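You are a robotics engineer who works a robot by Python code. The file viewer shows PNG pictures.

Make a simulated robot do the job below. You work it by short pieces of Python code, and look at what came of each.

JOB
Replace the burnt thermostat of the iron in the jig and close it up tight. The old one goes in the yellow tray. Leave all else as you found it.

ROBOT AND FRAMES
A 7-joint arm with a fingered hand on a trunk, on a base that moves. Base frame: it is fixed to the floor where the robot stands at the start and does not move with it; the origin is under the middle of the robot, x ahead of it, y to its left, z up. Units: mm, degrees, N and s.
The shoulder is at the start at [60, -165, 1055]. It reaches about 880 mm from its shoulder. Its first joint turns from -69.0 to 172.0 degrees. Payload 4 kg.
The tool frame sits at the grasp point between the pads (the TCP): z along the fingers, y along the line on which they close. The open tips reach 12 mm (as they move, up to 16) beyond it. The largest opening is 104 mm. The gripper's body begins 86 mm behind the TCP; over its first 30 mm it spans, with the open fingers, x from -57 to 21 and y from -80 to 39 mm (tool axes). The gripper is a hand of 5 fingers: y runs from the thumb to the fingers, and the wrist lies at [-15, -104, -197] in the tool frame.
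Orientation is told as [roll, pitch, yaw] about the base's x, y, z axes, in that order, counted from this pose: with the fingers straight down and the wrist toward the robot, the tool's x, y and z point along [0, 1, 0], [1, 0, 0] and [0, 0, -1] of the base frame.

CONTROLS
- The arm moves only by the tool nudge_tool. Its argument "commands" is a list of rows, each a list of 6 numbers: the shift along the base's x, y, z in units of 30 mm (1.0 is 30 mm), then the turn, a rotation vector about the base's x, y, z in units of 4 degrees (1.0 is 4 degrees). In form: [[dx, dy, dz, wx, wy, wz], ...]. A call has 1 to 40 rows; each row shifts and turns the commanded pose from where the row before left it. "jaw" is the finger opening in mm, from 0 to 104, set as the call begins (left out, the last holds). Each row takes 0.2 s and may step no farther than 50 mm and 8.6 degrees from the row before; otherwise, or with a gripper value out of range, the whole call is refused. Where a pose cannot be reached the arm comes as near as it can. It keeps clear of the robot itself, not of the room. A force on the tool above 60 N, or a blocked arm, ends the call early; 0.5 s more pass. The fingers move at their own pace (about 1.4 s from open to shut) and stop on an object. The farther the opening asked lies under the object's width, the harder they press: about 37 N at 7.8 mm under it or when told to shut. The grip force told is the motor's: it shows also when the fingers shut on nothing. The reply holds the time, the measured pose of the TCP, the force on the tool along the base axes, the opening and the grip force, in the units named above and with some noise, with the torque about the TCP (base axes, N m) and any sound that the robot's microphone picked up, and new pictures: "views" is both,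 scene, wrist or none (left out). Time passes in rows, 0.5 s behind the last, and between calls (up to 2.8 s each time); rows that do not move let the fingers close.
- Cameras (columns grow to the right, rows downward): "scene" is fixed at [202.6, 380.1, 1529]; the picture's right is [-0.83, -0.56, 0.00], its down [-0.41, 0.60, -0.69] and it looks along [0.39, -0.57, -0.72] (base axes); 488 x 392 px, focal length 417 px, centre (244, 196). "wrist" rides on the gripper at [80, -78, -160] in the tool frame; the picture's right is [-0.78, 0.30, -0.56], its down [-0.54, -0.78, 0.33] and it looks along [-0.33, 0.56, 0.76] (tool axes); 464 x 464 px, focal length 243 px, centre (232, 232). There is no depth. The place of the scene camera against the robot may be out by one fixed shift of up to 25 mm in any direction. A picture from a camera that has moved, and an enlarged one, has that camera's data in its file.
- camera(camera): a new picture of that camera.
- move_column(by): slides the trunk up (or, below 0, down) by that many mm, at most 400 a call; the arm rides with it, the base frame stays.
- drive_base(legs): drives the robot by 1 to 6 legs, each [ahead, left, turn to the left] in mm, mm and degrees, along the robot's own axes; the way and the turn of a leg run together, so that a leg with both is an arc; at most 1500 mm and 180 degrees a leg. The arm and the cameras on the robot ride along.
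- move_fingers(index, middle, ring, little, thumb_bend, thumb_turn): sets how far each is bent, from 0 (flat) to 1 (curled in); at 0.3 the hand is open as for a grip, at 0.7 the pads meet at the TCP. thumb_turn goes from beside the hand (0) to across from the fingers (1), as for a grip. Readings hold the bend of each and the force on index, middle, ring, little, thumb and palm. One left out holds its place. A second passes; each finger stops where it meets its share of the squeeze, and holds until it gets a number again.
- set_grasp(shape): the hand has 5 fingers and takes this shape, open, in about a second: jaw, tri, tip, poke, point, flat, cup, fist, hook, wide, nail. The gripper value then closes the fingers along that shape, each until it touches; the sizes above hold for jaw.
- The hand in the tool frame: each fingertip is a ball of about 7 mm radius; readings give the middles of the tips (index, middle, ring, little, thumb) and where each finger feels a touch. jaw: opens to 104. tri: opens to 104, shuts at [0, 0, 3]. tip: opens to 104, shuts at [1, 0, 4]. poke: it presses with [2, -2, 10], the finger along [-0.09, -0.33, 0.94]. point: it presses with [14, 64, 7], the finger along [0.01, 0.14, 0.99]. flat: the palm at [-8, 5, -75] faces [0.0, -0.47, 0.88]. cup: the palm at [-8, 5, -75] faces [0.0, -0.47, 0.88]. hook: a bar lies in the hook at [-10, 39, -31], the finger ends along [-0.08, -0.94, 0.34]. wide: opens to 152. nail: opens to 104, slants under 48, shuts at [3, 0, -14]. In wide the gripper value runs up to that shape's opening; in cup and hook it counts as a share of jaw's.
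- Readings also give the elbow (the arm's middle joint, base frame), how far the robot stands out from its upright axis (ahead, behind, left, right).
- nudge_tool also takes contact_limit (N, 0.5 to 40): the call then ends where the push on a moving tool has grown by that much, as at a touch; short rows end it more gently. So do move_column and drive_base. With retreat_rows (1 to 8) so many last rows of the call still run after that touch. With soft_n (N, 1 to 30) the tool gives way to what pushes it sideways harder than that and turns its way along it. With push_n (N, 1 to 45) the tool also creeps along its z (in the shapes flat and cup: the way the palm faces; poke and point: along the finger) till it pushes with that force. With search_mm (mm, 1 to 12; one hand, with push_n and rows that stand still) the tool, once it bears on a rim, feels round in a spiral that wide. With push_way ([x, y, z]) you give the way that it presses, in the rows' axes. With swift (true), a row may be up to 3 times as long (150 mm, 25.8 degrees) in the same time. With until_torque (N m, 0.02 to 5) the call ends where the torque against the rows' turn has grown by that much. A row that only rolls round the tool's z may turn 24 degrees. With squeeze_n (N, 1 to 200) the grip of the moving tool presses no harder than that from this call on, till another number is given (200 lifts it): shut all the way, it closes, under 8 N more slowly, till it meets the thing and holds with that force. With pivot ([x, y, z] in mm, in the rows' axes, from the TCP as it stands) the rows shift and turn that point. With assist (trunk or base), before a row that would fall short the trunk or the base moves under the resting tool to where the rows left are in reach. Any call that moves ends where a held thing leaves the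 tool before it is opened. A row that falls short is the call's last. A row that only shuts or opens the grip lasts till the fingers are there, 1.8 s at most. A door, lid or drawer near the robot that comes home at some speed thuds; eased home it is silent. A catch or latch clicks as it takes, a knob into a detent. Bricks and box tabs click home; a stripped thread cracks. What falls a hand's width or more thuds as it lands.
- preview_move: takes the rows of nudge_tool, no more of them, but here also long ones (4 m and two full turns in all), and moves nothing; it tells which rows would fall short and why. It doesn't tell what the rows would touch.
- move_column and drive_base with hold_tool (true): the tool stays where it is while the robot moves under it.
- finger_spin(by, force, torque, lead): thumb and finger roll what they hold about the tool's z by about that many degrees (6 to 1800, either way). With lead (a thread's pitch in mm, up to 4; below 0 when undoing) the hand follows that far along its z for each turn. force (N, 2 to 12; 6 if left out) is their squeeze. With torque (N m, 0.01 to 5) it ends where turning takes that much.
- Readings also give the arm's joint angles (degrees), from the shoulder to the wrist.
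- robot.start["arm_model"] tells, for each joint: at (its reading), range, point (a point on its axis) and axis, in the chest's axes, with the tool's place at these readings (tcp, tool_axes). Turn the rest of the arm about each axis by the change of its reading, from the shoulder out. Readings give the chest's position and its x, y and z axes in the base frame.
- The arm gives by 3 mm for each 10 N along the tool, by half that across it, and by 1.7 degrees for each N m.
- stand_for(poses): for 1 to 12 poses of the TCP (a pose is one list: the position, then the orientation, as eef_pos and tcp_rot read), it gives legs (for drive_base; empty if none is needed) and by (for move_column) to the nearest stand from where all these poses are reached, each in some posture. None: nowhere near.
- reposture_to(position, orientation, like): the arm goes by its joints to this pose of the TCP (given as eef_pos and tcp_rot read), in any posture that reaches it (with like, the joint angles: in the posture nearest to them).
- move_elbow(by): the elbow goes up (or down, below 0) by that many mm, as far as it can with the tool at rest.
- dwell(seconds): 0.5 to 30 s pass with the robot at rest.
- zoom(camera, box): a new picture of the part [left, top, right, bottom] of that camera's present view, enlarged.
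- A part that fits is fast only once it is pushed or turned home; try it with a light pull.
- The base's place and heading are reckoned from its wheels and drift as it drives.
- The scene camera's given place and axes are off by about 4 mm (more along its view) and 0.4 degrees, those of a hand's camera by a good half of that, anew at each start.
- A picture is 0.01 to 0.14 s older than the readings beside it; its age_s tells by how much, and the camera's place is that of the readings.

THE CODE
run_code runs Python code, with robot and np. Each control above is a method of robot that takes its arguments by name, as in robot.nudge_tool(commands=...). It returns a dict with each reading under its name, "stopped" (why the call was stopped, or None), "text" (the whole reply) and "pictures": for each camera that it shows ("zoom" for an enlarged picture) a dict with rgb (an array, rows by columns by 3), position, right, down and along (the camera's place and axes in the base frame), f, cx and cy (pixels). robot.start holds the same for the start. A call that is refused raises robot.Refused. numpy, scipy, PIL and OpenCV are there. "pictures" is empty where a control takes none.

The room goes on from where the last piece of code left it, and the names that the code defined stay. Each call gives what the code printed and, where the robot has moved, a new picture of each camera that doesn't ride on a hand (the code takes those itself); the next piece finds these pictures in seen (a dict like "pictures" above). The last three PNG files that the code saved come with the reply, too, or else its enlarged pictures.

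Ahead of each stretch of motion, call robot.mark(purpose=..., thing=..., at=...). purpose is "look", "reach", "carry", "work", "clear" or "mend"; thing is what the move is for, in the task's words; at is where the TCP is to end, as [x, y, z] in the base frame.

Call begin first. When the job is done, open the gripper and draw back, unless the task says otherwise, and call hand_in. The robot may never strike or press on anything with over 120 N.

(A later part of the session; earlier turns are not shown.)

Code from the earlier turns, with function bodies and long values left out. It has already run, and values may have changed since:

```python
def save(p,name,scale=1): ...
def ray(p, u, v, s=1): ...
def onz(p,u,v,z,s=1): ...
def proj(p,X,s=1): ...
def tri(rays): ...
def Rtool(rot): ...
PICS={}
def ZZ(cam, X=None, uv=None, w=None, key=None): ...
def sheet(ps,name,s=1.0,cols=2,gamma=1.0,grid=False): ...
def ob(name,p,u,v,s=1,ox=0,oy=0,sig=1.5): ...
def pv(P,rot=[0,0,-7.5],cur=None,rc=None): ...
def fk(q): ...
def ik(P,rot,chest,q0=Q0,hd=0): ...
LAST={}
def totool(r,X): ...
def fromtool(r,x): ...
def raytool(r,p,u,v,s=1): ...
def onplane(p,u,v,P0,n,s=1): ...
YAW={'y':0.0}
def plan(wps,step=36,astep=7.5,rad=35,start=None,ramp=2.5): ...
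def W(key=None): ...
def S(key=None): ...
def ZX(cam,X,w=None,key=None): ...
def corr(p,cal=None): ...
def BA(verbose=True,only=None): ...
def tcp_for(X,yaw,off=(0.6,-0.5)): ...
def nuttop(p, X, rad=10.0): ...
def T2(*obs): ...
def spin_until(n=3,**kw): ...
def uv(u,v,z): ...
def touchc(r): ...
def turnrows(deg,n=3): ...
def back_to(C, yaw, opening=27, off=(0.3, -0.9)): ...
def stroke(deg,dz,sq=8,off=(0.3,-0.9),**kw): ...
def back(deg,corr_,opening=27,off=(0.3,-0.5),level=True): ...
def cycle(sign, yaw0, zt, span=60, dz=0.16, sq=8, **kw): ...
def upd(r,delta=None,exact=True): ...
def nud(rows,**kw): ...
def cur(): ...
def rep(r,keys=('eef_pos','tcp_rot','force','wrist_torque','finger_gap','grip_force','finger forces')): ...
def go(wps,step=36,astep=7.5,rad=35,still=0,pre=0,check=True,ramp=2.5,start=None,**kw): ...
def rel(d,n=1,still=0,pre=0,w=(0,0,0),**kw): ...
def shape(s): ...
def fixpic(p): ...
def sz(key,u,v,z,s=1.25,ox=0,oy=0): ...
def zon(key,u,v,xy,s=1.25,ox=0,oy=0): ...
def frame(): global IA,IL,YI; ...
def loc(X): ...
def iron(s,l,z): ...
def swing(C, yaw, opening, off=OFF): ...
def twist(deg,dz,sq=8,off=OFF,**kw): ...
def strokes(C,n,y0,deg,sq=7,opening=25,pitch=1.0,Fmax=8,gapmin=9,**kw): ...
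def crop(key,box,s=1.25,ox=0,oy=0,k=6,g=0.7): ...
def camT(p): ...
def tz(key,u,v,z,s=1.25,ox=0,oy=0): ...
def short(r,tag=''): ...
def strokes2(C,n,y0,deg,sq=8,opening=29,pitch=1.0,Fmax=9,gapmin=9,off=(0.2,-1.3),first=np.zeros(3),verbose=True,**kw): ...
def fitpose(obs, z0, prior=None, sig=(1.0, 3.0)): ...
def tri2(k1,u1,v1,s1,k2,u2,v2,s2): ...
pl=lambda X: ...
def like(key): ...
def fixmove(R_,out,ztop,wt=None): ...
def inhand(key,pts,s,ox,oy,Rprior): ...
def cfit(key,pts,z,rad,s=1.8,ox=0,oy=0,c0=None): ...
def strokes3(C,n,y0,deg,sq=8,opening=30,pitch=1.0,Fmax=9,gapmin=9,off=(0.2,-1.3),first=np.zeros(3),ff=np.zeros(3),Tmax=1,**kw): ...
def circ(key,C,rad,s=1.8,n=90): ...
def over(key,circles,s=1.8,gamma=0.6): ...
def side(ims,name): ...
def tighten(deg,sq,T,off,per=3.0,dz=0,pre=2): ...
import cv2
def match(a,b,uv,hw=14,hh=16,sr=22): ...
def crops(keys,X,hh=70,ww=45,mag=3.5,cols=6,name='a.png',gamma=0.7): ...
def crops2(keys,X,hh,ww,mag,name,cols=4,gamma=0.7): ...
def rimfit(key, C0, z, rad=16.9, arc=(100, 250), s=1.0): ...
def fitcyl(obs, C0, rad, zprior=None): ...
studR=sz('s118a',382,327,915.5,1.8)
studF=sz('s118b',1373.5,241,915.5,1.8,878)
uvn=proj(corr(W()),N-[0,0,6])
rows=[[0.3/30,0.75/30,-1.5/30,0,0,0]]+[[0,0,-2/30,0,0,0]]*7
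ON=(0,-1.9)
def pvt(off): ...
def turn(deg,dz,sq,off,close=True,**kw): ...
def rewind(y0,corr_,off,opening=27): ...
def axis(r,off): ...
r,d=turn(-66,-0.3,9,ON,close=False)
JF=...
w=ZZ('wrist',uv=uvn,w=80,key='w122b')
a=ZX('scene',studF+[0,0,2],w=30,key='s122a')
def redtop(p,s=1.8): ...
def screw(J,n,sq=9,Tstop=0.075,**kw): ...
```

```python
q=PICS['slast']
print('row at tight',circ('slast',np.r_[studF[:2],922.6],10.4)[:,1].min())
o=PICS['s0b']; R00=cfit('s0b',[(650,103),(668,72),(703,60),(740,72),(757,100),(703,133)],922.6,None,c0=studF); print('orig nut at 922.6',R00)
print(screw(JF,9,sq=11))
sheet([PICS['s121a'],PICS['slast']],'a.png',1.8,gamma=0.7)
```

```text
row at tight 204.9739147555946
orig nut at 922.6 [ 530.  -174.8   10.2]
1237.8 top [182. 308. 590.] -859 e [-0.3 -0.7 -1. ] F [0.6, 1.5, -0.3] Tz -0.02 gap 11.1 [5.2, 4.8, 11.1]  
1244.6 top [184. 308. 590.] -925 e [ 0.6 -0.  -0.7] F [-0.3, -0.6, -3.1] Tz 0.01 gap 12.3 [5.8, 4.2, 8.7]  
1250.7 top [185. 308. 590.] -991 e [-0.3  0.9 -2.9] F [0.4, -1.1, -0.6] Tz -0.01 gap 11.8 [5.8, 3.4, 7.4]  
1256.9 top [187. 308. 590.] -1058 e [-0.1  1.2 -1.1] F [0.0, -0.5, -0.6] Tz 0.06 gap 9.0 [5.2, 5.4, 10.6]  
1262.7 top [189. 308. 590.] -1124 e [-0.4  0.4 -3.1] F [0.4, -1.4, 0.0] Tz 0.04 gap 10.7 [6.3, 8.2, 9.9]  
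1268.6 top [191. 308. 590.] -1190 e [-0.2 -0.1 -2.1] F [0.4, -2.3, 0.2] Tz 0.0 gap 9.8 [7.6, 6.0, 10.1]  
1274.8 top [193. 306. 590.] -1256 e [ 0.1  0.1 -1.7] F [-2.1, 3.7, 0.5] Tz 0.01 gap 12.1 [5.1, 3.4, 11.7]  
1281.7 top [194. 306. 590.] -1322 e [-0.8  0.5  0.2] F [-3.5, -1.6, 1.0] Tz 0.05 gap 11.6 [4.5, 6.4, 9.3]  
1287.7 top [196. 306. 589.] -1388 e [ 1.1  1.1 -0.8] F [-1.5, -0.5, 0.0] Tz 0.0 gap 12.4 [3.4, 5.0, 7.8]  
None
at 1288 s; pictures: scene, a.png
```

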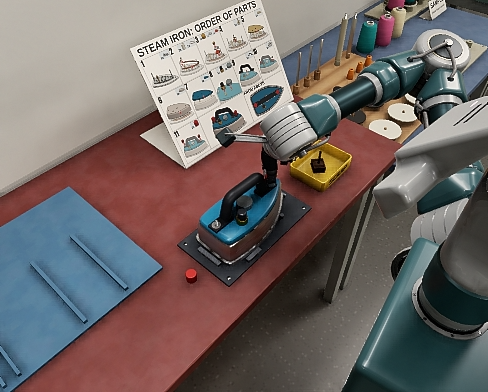

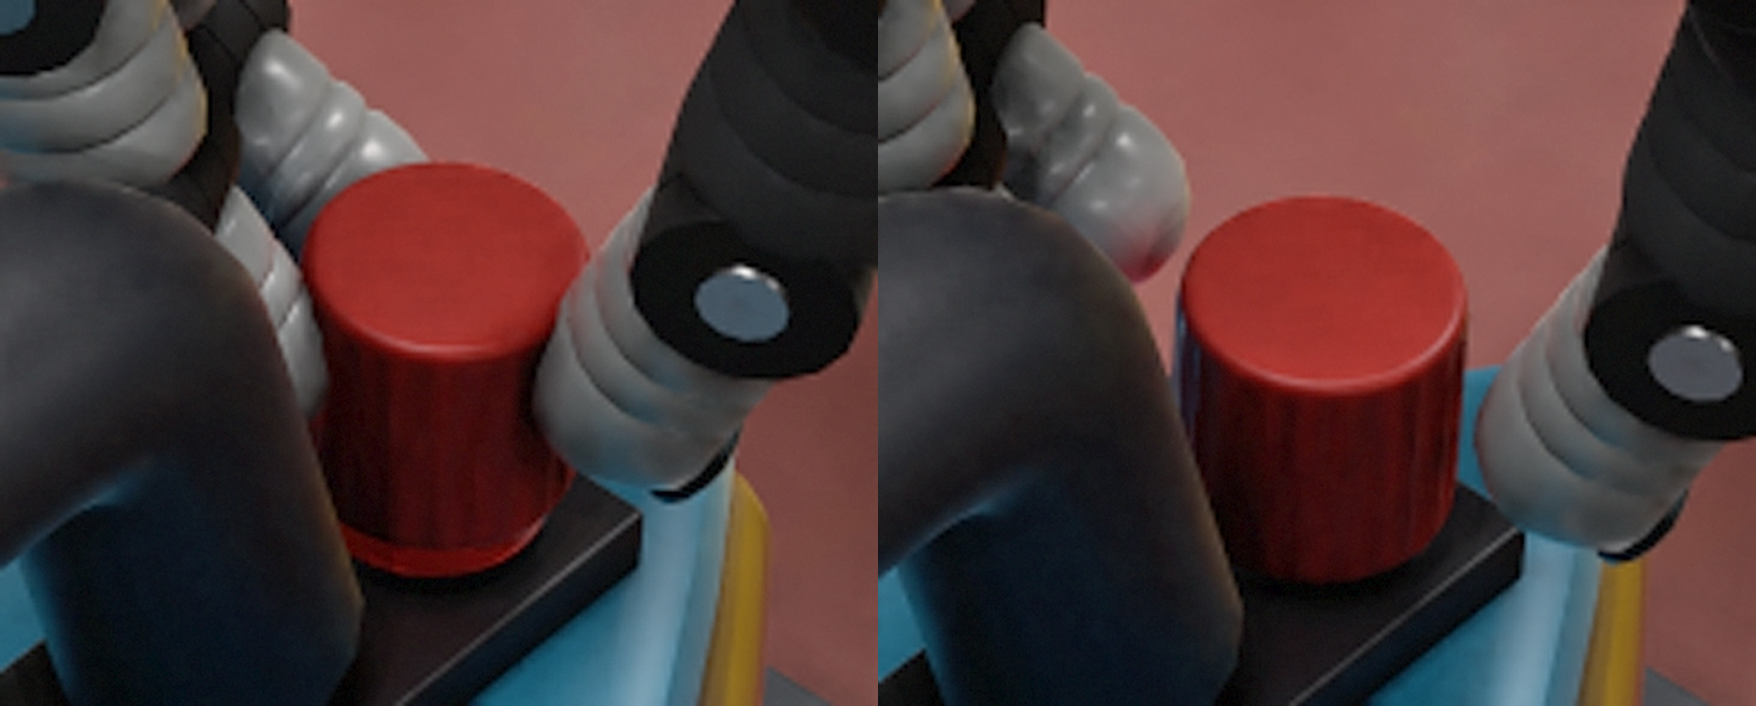

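```python
print(screw(JF,5,sq=16,Tstop=0.085,until_torque=0.1)); print(cur())
w=ZZ('wrist',uv=uvn,w=80,key='w125b')
sheet([PICS['slast'],w],'a.png',1.8,gamma=0.7)
```

```text
1293.5 top [198. 306. 590.] -1454 e [-0.3  0.4 -0.1] F [-0.3, 1.6, -0.1] Tz 0.04 gap 9.7 [7.9, 4.6, 11.6]  
1299.3 top [200. 306. 589.] -1520 e [ 0.4 -0.4 -1. ] F [0.2, 1.6, 0.6] Tz 0.03 gap 9.6 [9.8, 5.9, 15.3]  
1305.6 top [202. 306. 589.] -1586 e [ 0.6 -0.1 -0.3] F [-1.1, 5.2, 0.7] Tz 0.01 gap 13.7 [6.5, 5.0, 13.9]  
1312.5 top [202. 306. 589.] -1652 e [-0.1 -1.1 -1.1] F [-1.3, 1.0, 0.1] Tz 0.05 gap 11.2 [6.6, 7.7, 15.9]  
1319.5 top [202. 302. 589.] -1718 e [-0.1  0.6 -1.6] F [0.2, 0.4, 0.4] Tz 0.09 gap 7.4 [9.4, 11.2, 15.8] stopped in row 9: the torque grew by the amount asked; the commanded pose is now the measured one 
stop
[ 528.4 -177.   920.3    0.     0.   -56.7]
at 1320 s; pictures: scene, a.png
```

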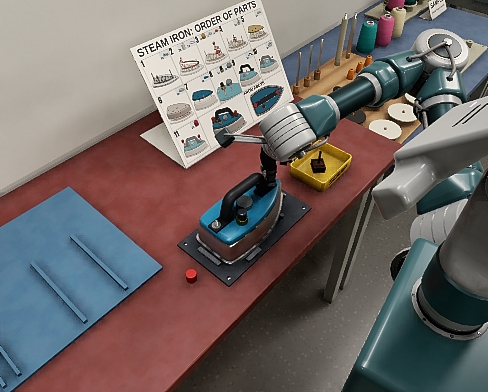

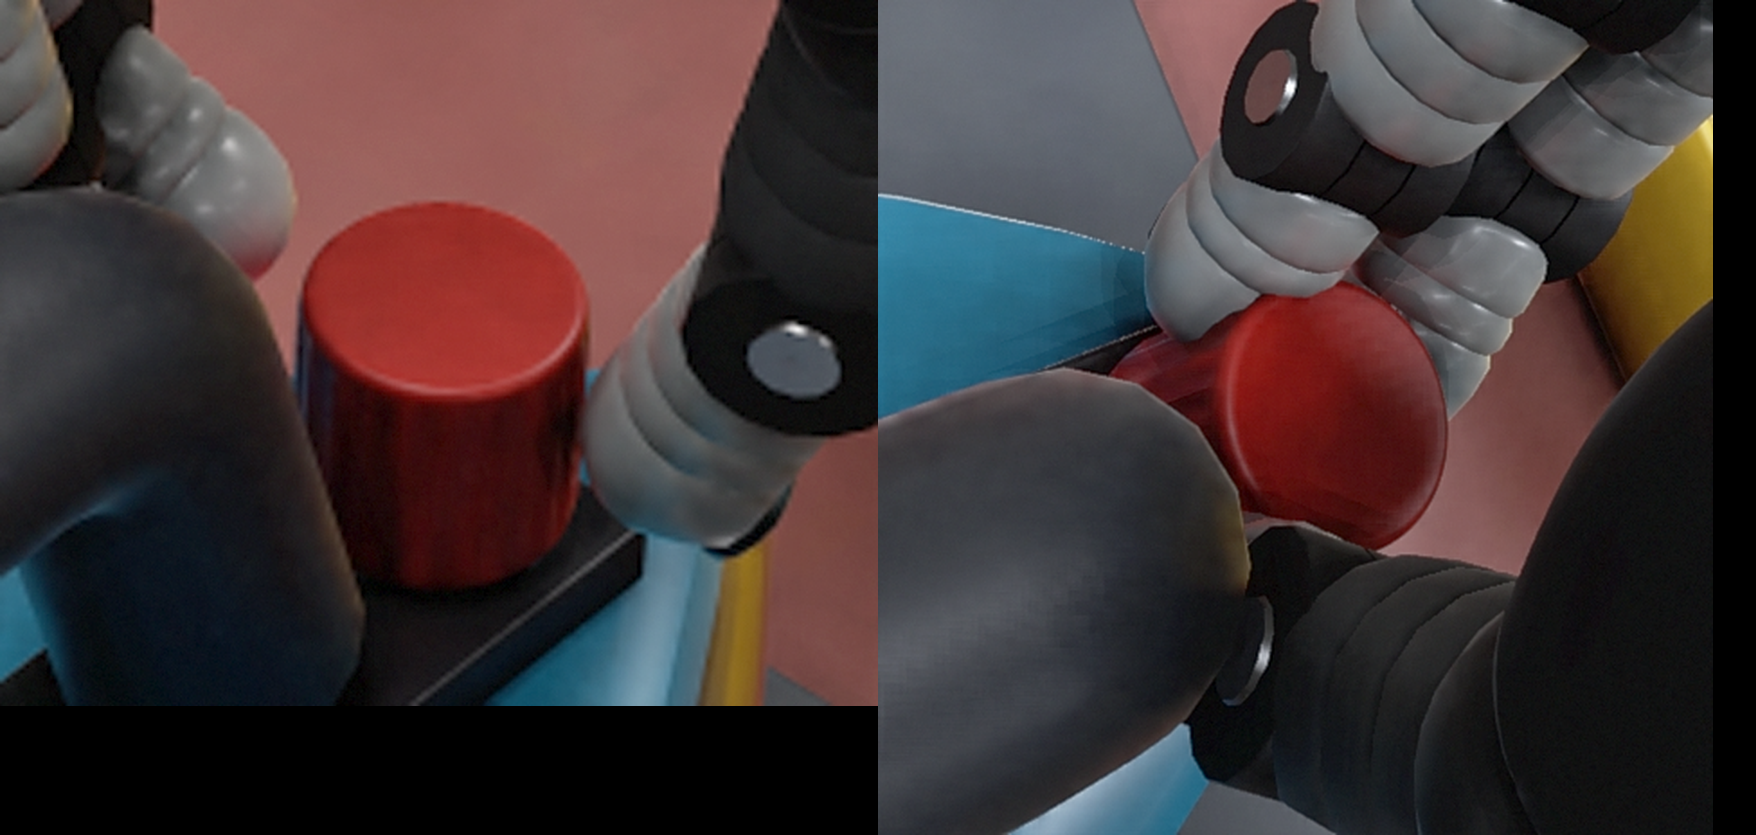

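```python
rb=rewind(9,JF['nx'],ON); short(rb)
print(redtop(ZX('scene',JF['look'],w=30,key='s126a')))
r=tighten(-64,24,0.17,ON,per=4.0,dz=-0.15,pre=1)
w=ZZ('wrist',uv=uvn,w=80,key='w126b')
sheet([PICS['s126a'],w],'a.png',1.8,gamma=0.7)
```

```text
1322.6 [530.2, -174.6, 919.9] [0.2, -0.2, 8.8] F [0.1, 0.5, -0.9] T [-0.02, 0.02, 0.0] gap 27.6 ff [0.1, 0.0, 0.0] tc None  
(np.float64(201.6), np.float64(306.0), np.float64(588.6))
turned -63.3
t 1327.9 est [ 525.3 -170.7  926.4] eef_pos=[525.3, -170.7, 926.4] tcp_rot=[0.1, -0.2, -54.5] force=[-8.4, 8.7, 3.6] wrist_torque=[0.05, 0.06, 0.0] finger_gap=0.0 grip_force=24.1 finger forces=[0.0, 0.1, 0.1, 0.0, 29.4, 0.0]
   > touch: [-, -, -, -, [-0.8, -0.4, -1.1]]
   > stopped in row 17: the held thing left the tool; the commanded pose is now the measured one
at 1328 s; pictures: scene, a.png
```

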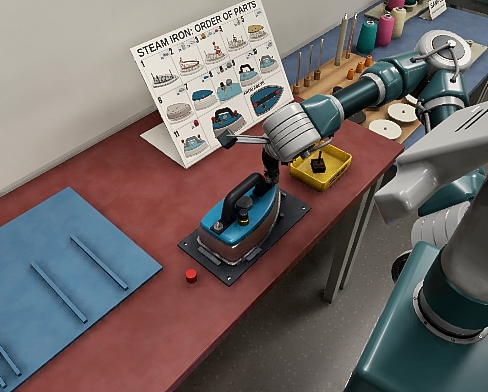

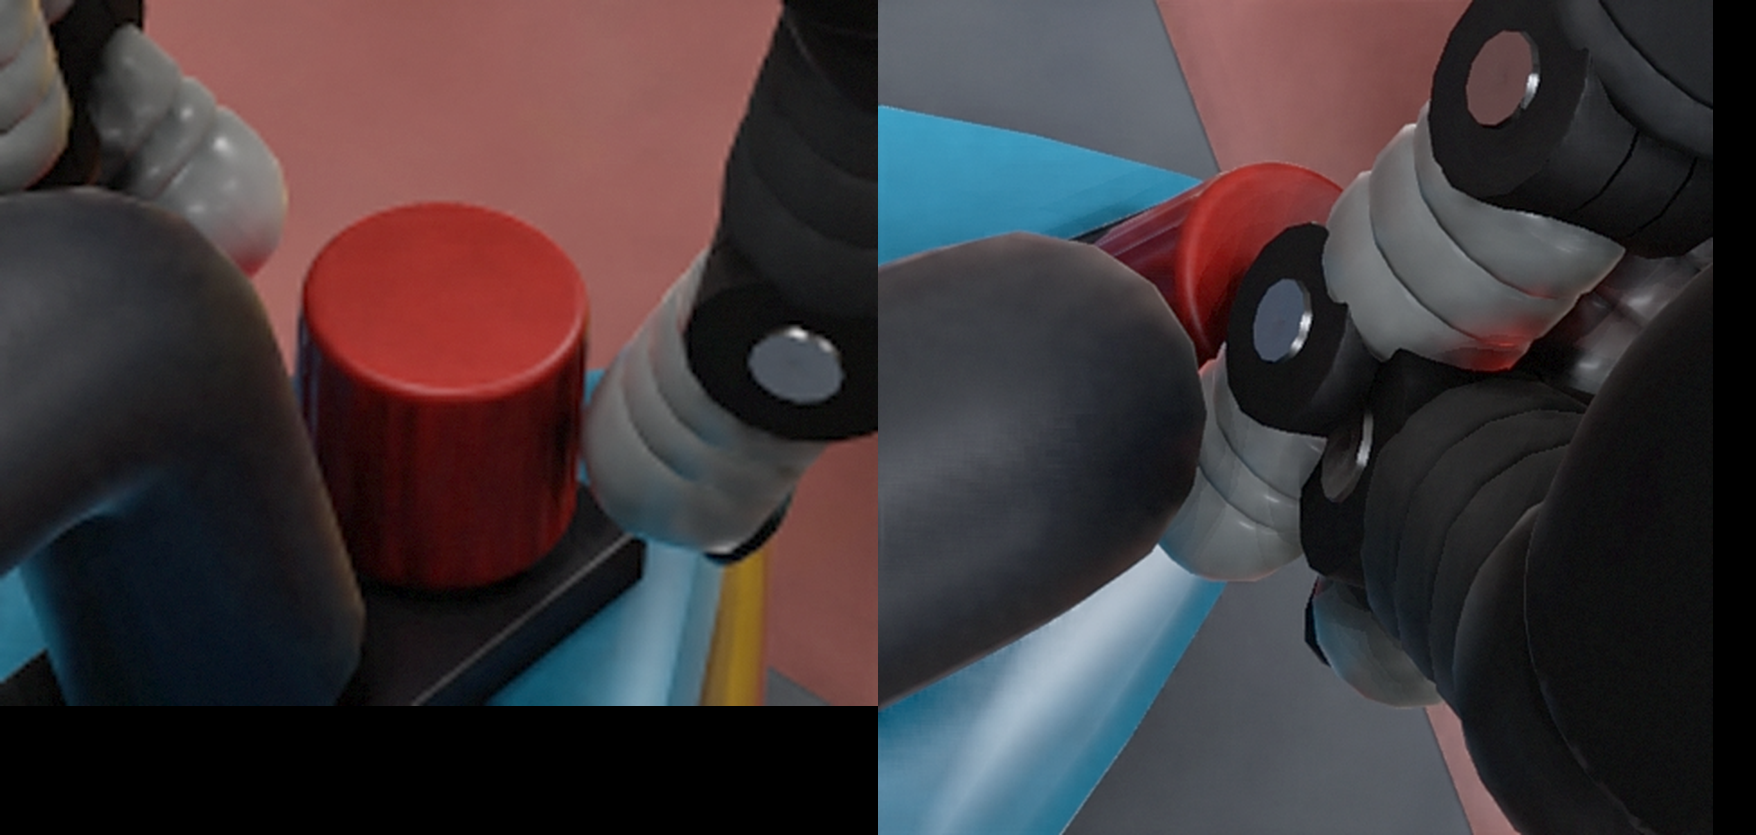

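```python
a=ZX('scene',iron(90,0,890),w=125,key='s127a'); b=ZX('scene',studF+[0,0,2],w=44,key='s127b')
sheet([a,b],'a.png',1.8,gamma=0.7); print(LAST['r']['fingertips'],LAST['r']['bend'])
```

```text
[[4.6, -10.8, -1.3], [-9.9, -13.0, -4.4], [-25.2, -3.8, -66.5], [-36.9, -5.4, -69.6], [-3.3, 2.2, -1.7]] [0.74, 0.77, 1.0, 1.0, 0.7, 1.0]
at 1328 s; pictures: a.png
```

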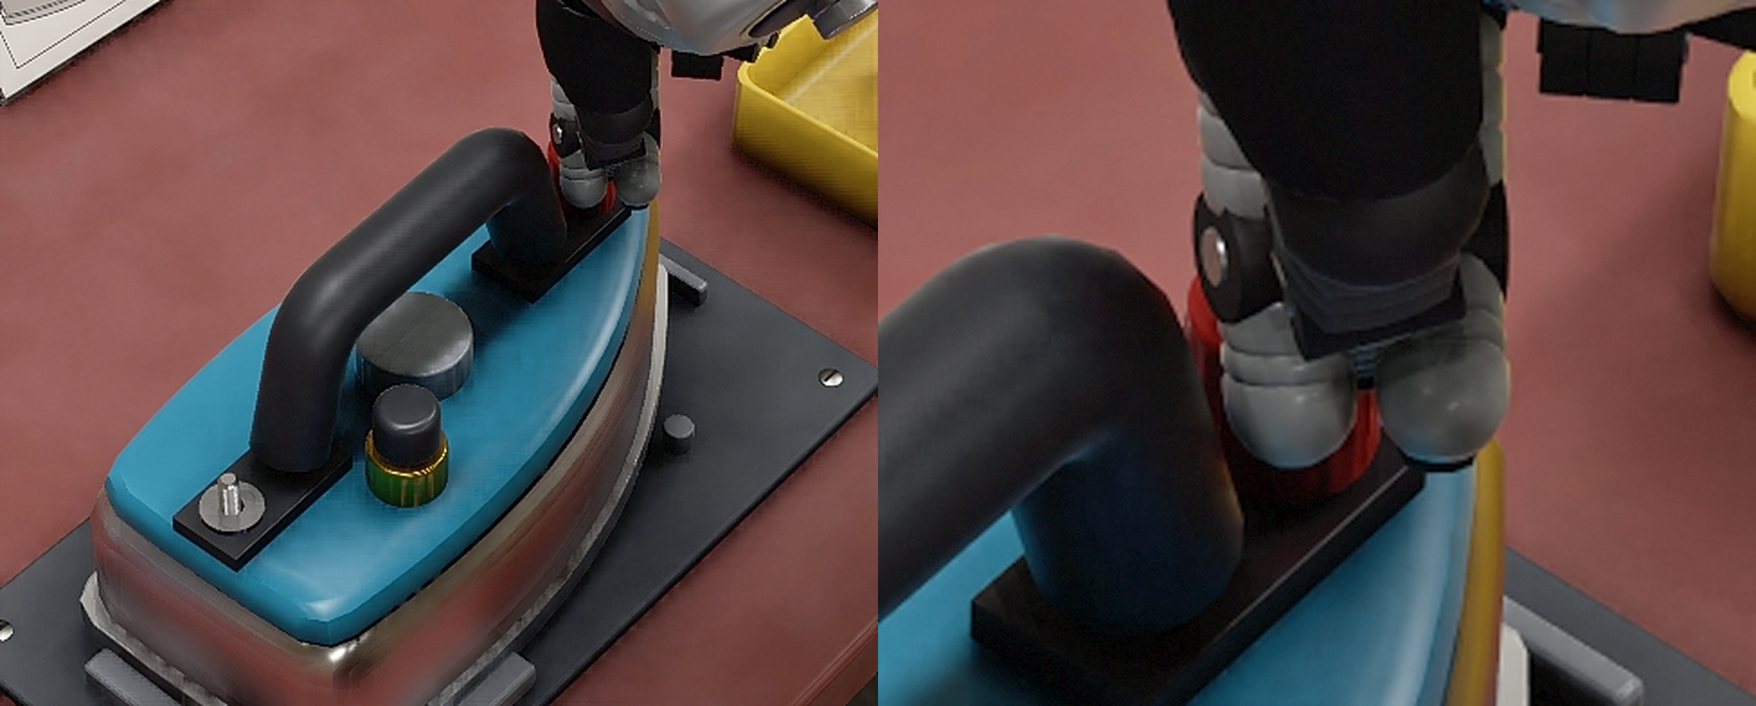

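```python
import inspect
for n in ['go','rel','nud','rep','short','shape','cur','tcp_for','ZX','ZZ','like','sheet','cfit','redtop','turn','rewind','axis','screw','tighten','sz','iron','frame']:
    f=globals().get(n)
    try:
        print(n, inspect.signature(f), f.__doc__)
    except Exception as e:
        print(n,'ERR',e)
print(JF)
print(cur())
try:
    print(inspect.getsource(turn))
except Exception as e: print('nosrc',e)
```

```text
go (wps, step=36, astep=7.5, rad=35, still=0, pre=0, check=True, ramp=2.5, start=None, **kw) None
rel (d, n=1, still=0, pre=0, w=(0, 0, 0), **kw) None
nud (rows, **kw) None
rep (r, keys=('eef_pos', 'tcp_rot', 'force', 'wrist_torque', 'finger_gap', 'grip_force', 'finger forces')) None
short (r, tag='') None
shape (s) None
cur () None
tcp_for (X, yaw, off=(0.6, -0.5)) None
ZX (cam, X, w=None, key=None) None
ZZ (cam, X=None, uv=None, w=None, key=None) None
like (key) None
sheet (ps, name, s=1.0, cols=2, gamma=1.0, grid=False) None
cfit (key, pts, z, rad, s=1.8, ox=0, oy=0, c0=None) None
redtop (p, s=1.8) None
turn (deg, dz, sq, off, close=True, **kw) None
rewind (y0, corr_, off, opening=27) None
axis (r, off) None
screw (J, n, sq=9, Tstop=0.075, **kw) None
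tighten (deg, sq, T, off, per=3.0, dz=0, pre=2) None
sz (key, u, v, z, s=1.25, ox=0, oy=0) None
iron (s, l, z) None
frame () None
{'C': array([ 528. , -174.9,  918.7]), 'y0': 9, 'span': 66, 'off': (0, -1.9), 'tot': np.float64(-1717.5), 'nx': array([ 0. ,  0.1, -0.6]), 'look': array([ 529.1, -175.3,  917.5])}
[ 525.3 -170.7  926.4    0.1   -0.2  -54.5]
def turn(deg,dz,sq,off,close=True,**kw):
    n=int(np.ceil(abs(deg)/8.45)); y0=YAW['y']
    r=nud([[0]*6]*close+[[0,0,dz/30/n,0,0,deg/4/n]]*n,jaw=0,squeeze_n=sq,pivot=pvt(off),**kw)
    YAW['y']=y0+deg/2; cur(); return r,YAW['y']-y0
at 1328 s; pictures: none, as the robot has not moved
```

```python
a=ZX('scene',JF['look'],w=60,key='m1s')
b=robot.camera(camera='wrist')['pictures']['wrist']; PICS['m1w']=b
c=ZX('scene',np.array([545,-100,900.]),w=180,key='m1s2')
d=ZX('wrist',JF['look'],w=160,key='m1wz')
sheet([a,b,c,d],'m1.png',1.8,2)
```

```text
at 1328 s; pictures: m1.png
```

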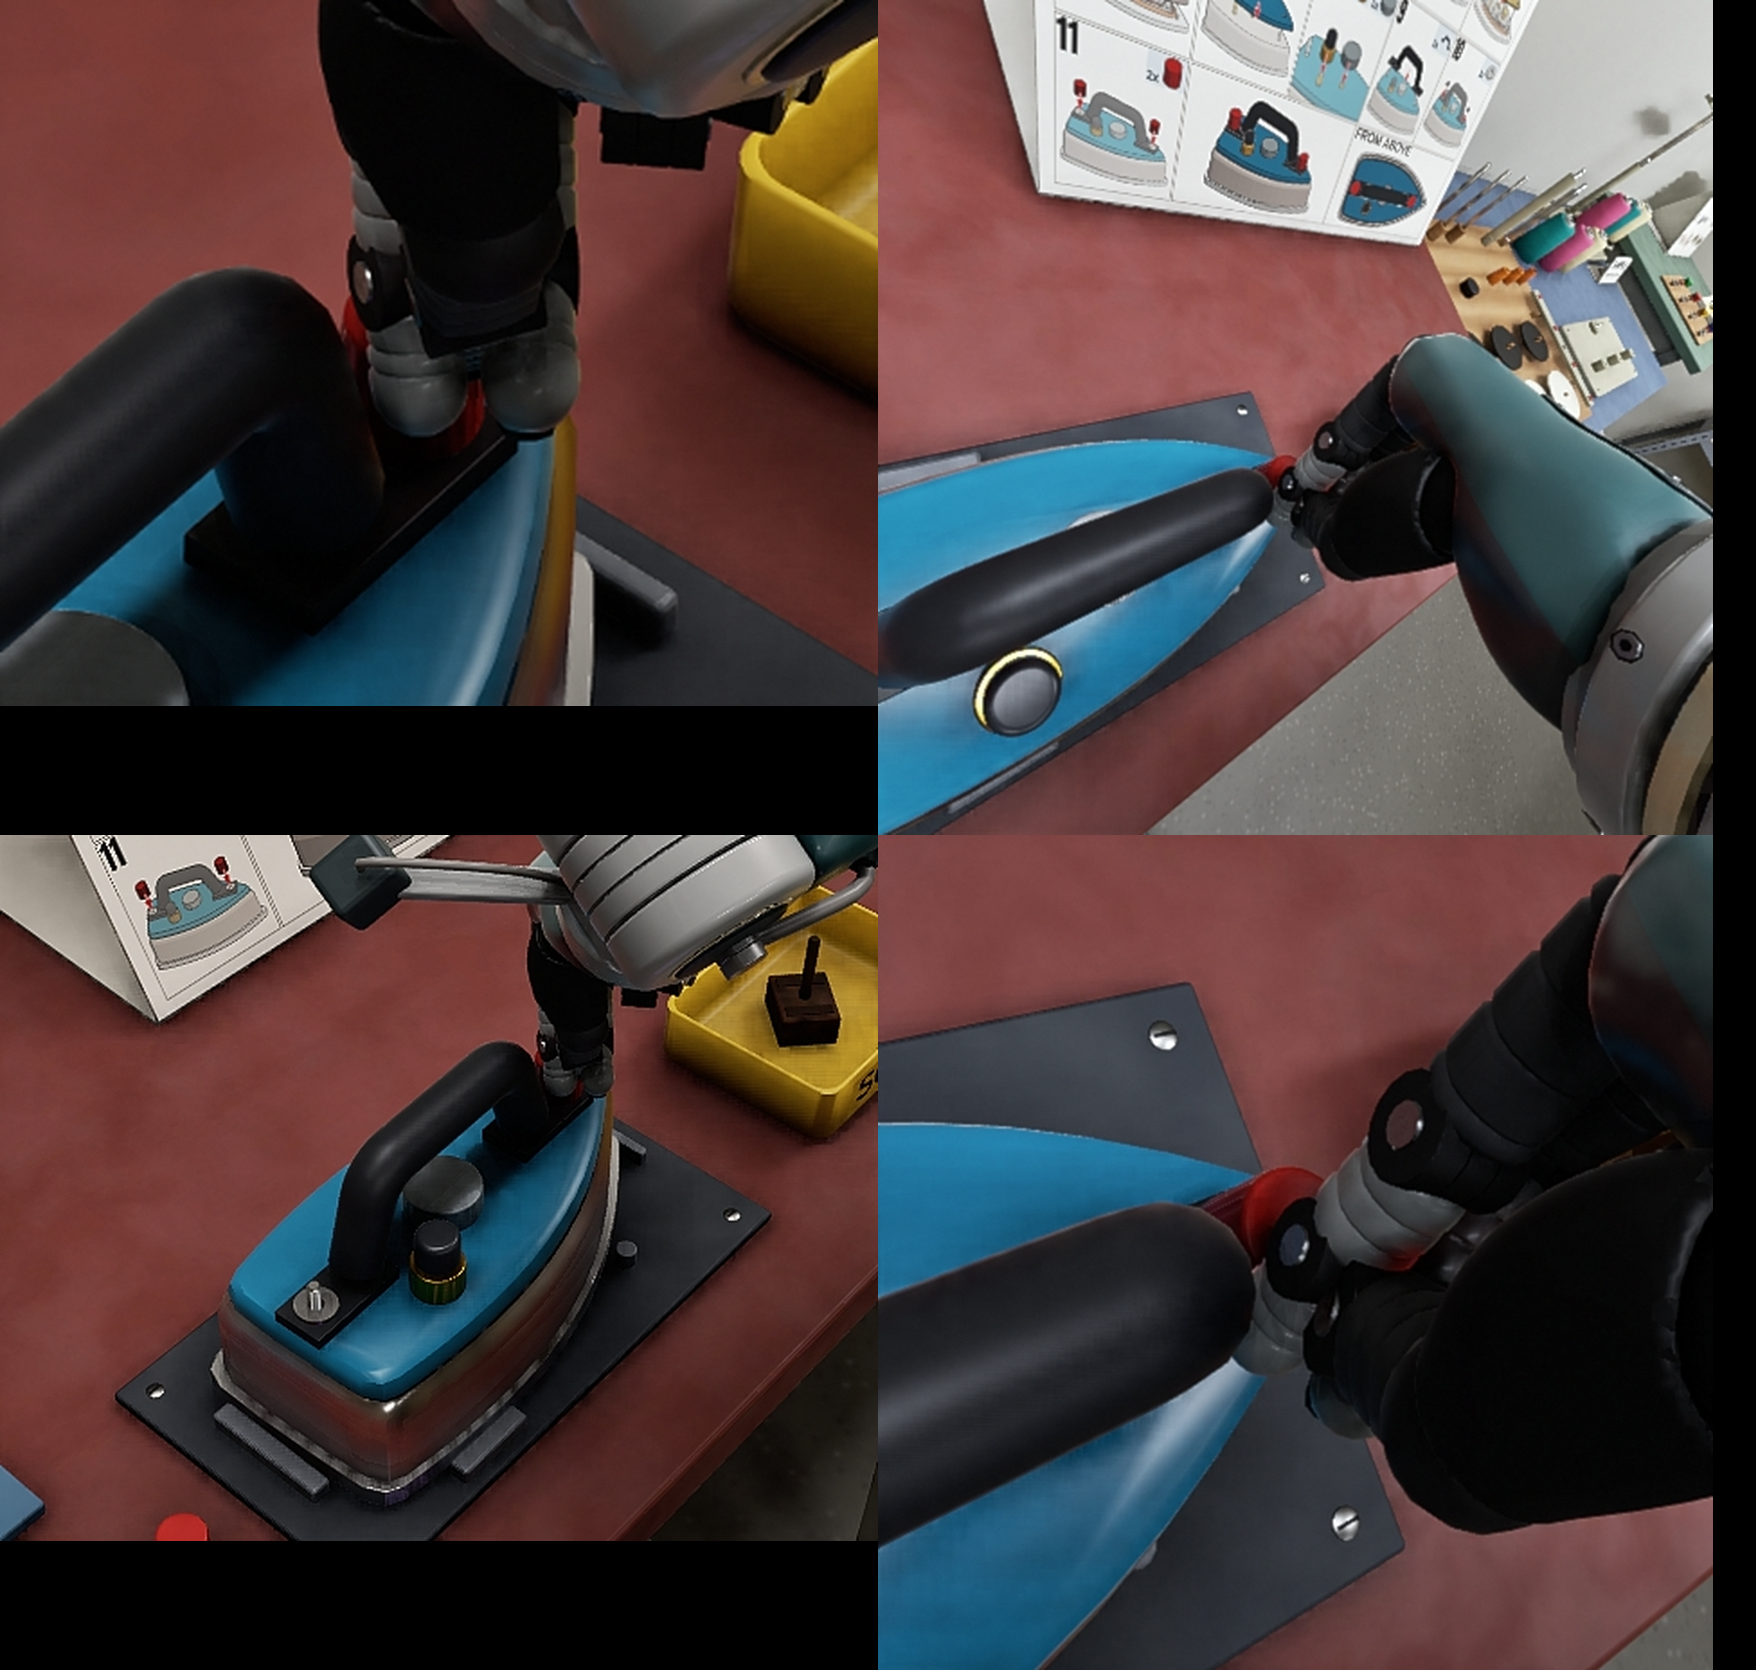

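```python
r=LAST['r']; print(r['text'])
R=Rtool(r['tcp_rot']); p=np.array(r['eef_pos'])
print([k for k in r.keys()])
```

```text
time: 1327.9
eef_pos: [525.3, -170.7, 926.4]
tcp_rot: [0.1, -0.2, -54.5]
force: [-8.4, 8.7, 3.6]
wrist_torque: [0.05, 0.06, 0.0]
finger_gap: 0.0
grip_force: 24.1
shape: tri
bend: [0.74, 0.77, 1.0, 1.0, 0.7, 1.0]
finger forces: [0.0, 0.1, 0.1, 0.0, 29.4, 0.0]
fingertips: [[4.6, -10.8, -1.3], [-9.9, -13.0, -4.4], [-25.2, -3.8, -66.5], [-36.9, -5.4, -69.6], [-3.3, 2.2, -1.7]]
touch: [-, -, -, -, [-0.8, -0.4, -1.1]]
joint angles: [124.8, 61.8, -111.9, 134.9, -103.7, 105.9, -59.2]
elbow: [321.4, -383.9, 1139.2]
joints allow a turn about the tool's z of: [260.0, -80.0]
trunk travel left (down, up): [-542.0, 368.0]
robot x, y, heading: [107.2, 73.1, -0.1]
stands out: [454.0, 240.0, 240.0, 526.0]
chest position: [110.4, 68.9, 1047.4]
chest axes: [[1.0, 0.0018, 0.0003], [-0.0018, 1.0, 0.0012], [-0.0003, -0.0012, 1.0]]
stopped in row 17: the held thing left the tool; the commanded pose is now the measured one
['stopped', 'text', 'time', 'eef_pos', 'tcp_rot', 'force', 'wrist_torque', 'finger_gap', 'grip_force', 'shape', 'bend', 'finger forces', 'fingertips', 'touch', 'joint angles', 'elbow', "joints allow a turn about the tool's z of", 'trunk travel left (down, up)', 'robot x, y, heading', 'stands out', 'chest position', 'chest axes', 'stopped in row 17', 'pictures']
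at 1328 s; pictures: none, as the robot has not moved
```

```python
a=like('slast'); 
b=ZX('scene',np.r_[studR[:2],910],w=40,key='m1r')
print(proj(corr(b),np.r_[studR[:2],915.5])*1.8, proj(corr(b),np.r_[studR[:2],903.5])*1.8)
c=like('s0b')
sheet([PICS['slast'],a,b,c],'m1.png',1.8,2,gamma=0.7)
sheet([PICS['s0b'],c],'m1b.png',1.8,2,gamma=0.7)
print(studR,studF)
```

```text
[435.1 312.4] [441.6 400.4]
[553.7 -19.3 915.5] [ 529.1 -175.3  915.5]
at 1328 s; pictures: m1.png, m1b.png
```

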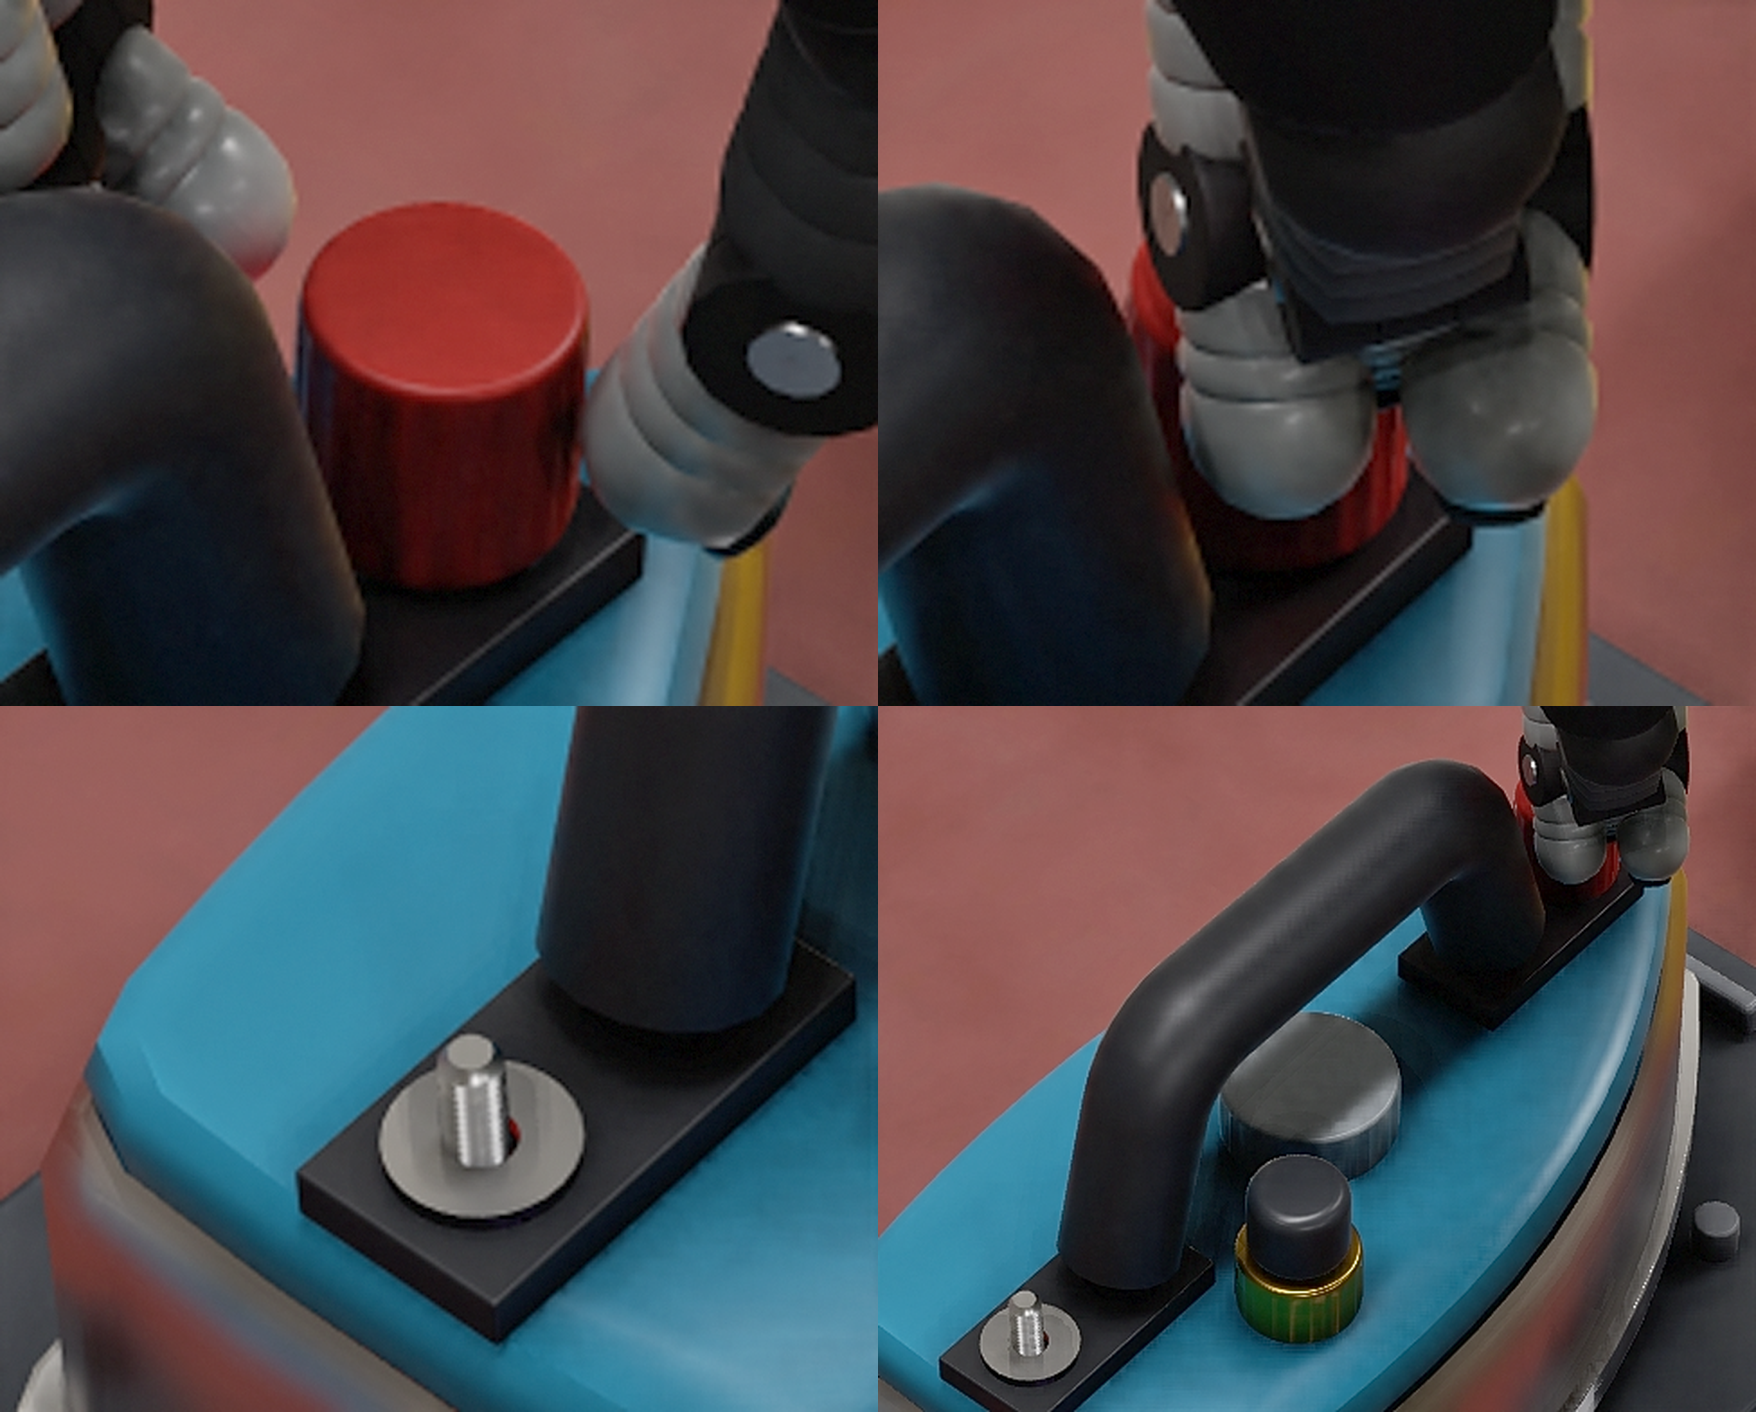

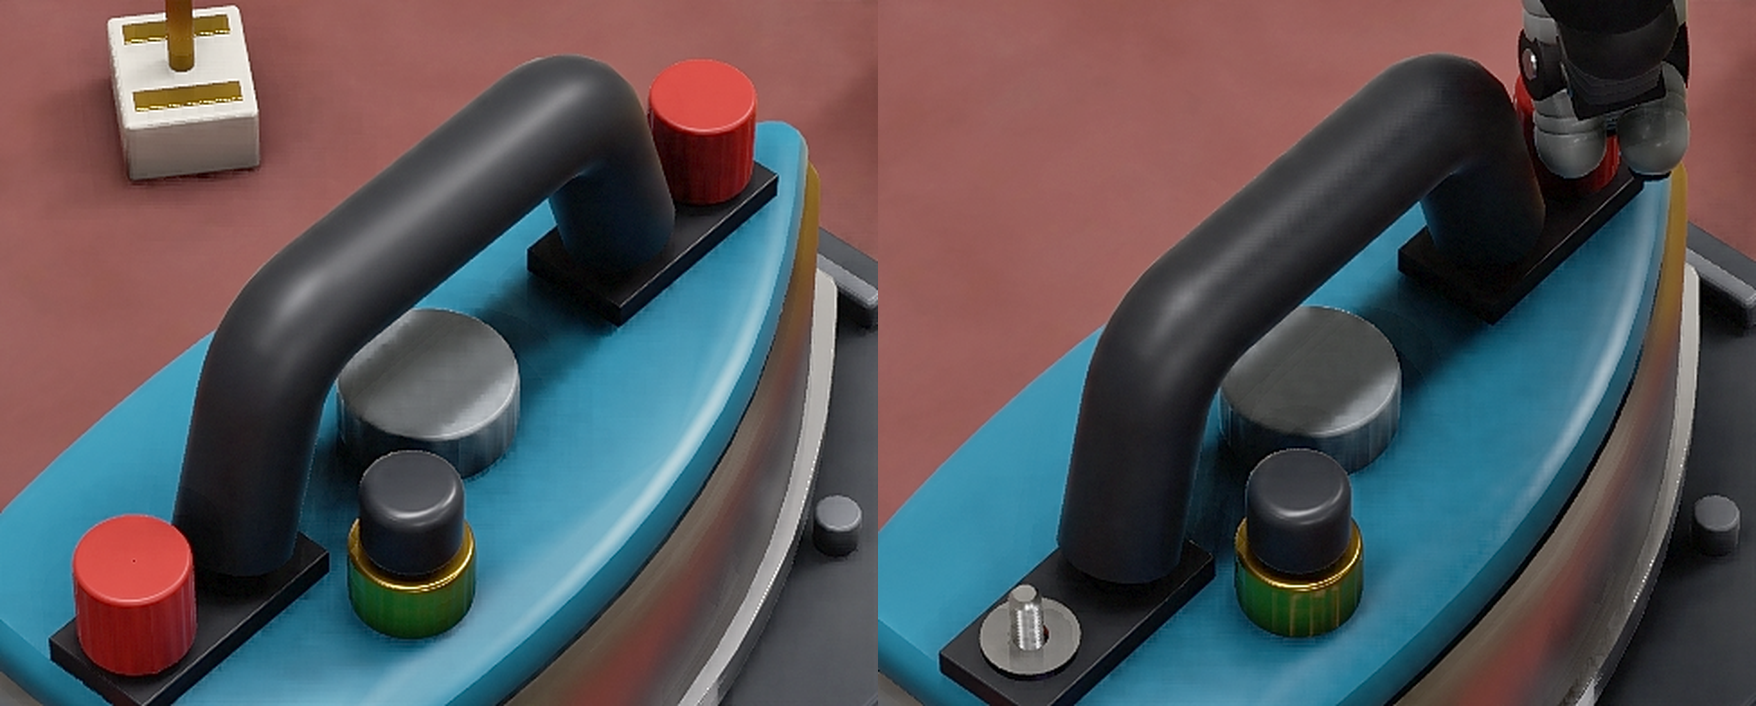

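```python
robot.mark(purpose='mend',thing='front cap nut',at=[524.5,-169.8,938])
r=nud([[0,0,0,0,0,0]]*0+[[-0.3/30,0.4/30,2/30,0,0,0],[-0.3/30,0.4/30,3/30,0,0,0],[0,0,3.5/30,0,0,0],[0,0,3.5/30,0,0,0]],squeeze_n=8); rep(r); print(r['fingertips'],r['touch'])
a=like('slast'); b=ZX('wrist',JF['look'],w=160,key='m2w')
sheet([a,b],'m2.png',1.8,2,gamma=0.7)
```

```text
t 1329.2 est [ 525.7 -171.   937.3] eef_pos=[526.7, -172.1, 936.3] tcp_rot=[0.1, -0.3, -54.7] force=[-1.4, 0.4, 0.2] wrist_torque=[0.02, 0.01, -0.01] finger_gap=0.0 grip_force=8.2 finger forces=[0.1, 0.1, 0.0, 0.0, 0.0, 0.1]
Traceback (most recent call last):
  File "code212", line 2, in <module>
    r=nud([[0,0,0,0,0,0]]*0+[[-0.3/30,0.4/30,2/30,0,0,0],[-0.3/30,0.4/30,3/30,0,0,0],[0,0,3.5/30,0,0,0],[0,0,3.5/30,0,0,0]],squeeze_n=8); rep(r); print(r['fingertips'],r['touch'])
                                                                                                                                                                        ~^^^^^^^^^
KeyError: 'touch'
at 1329 s; pictures: scene
```

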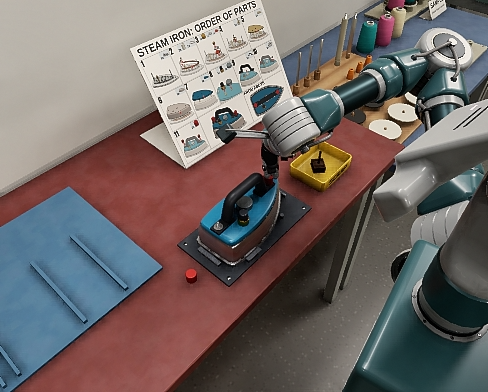

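```python
print(r['fingertips'])
a=like('slast'); PICS['m2s']=a; b=ZX('wrist',JF['look'],w=160,key='m2w')
sheet([a,b,PICS['slast']],'m2.png',1.8,2,gamma=0.7)
```

```text
[[6.3, -7.3, -0.6], [-10.3, -10.5, -3.6], [-25.2, -3.8, -66.5], [-36.9, -5.4, -69.6], [-1.0, 1.7, -1.4]]
at 1329 s; pictures: m2.png
```

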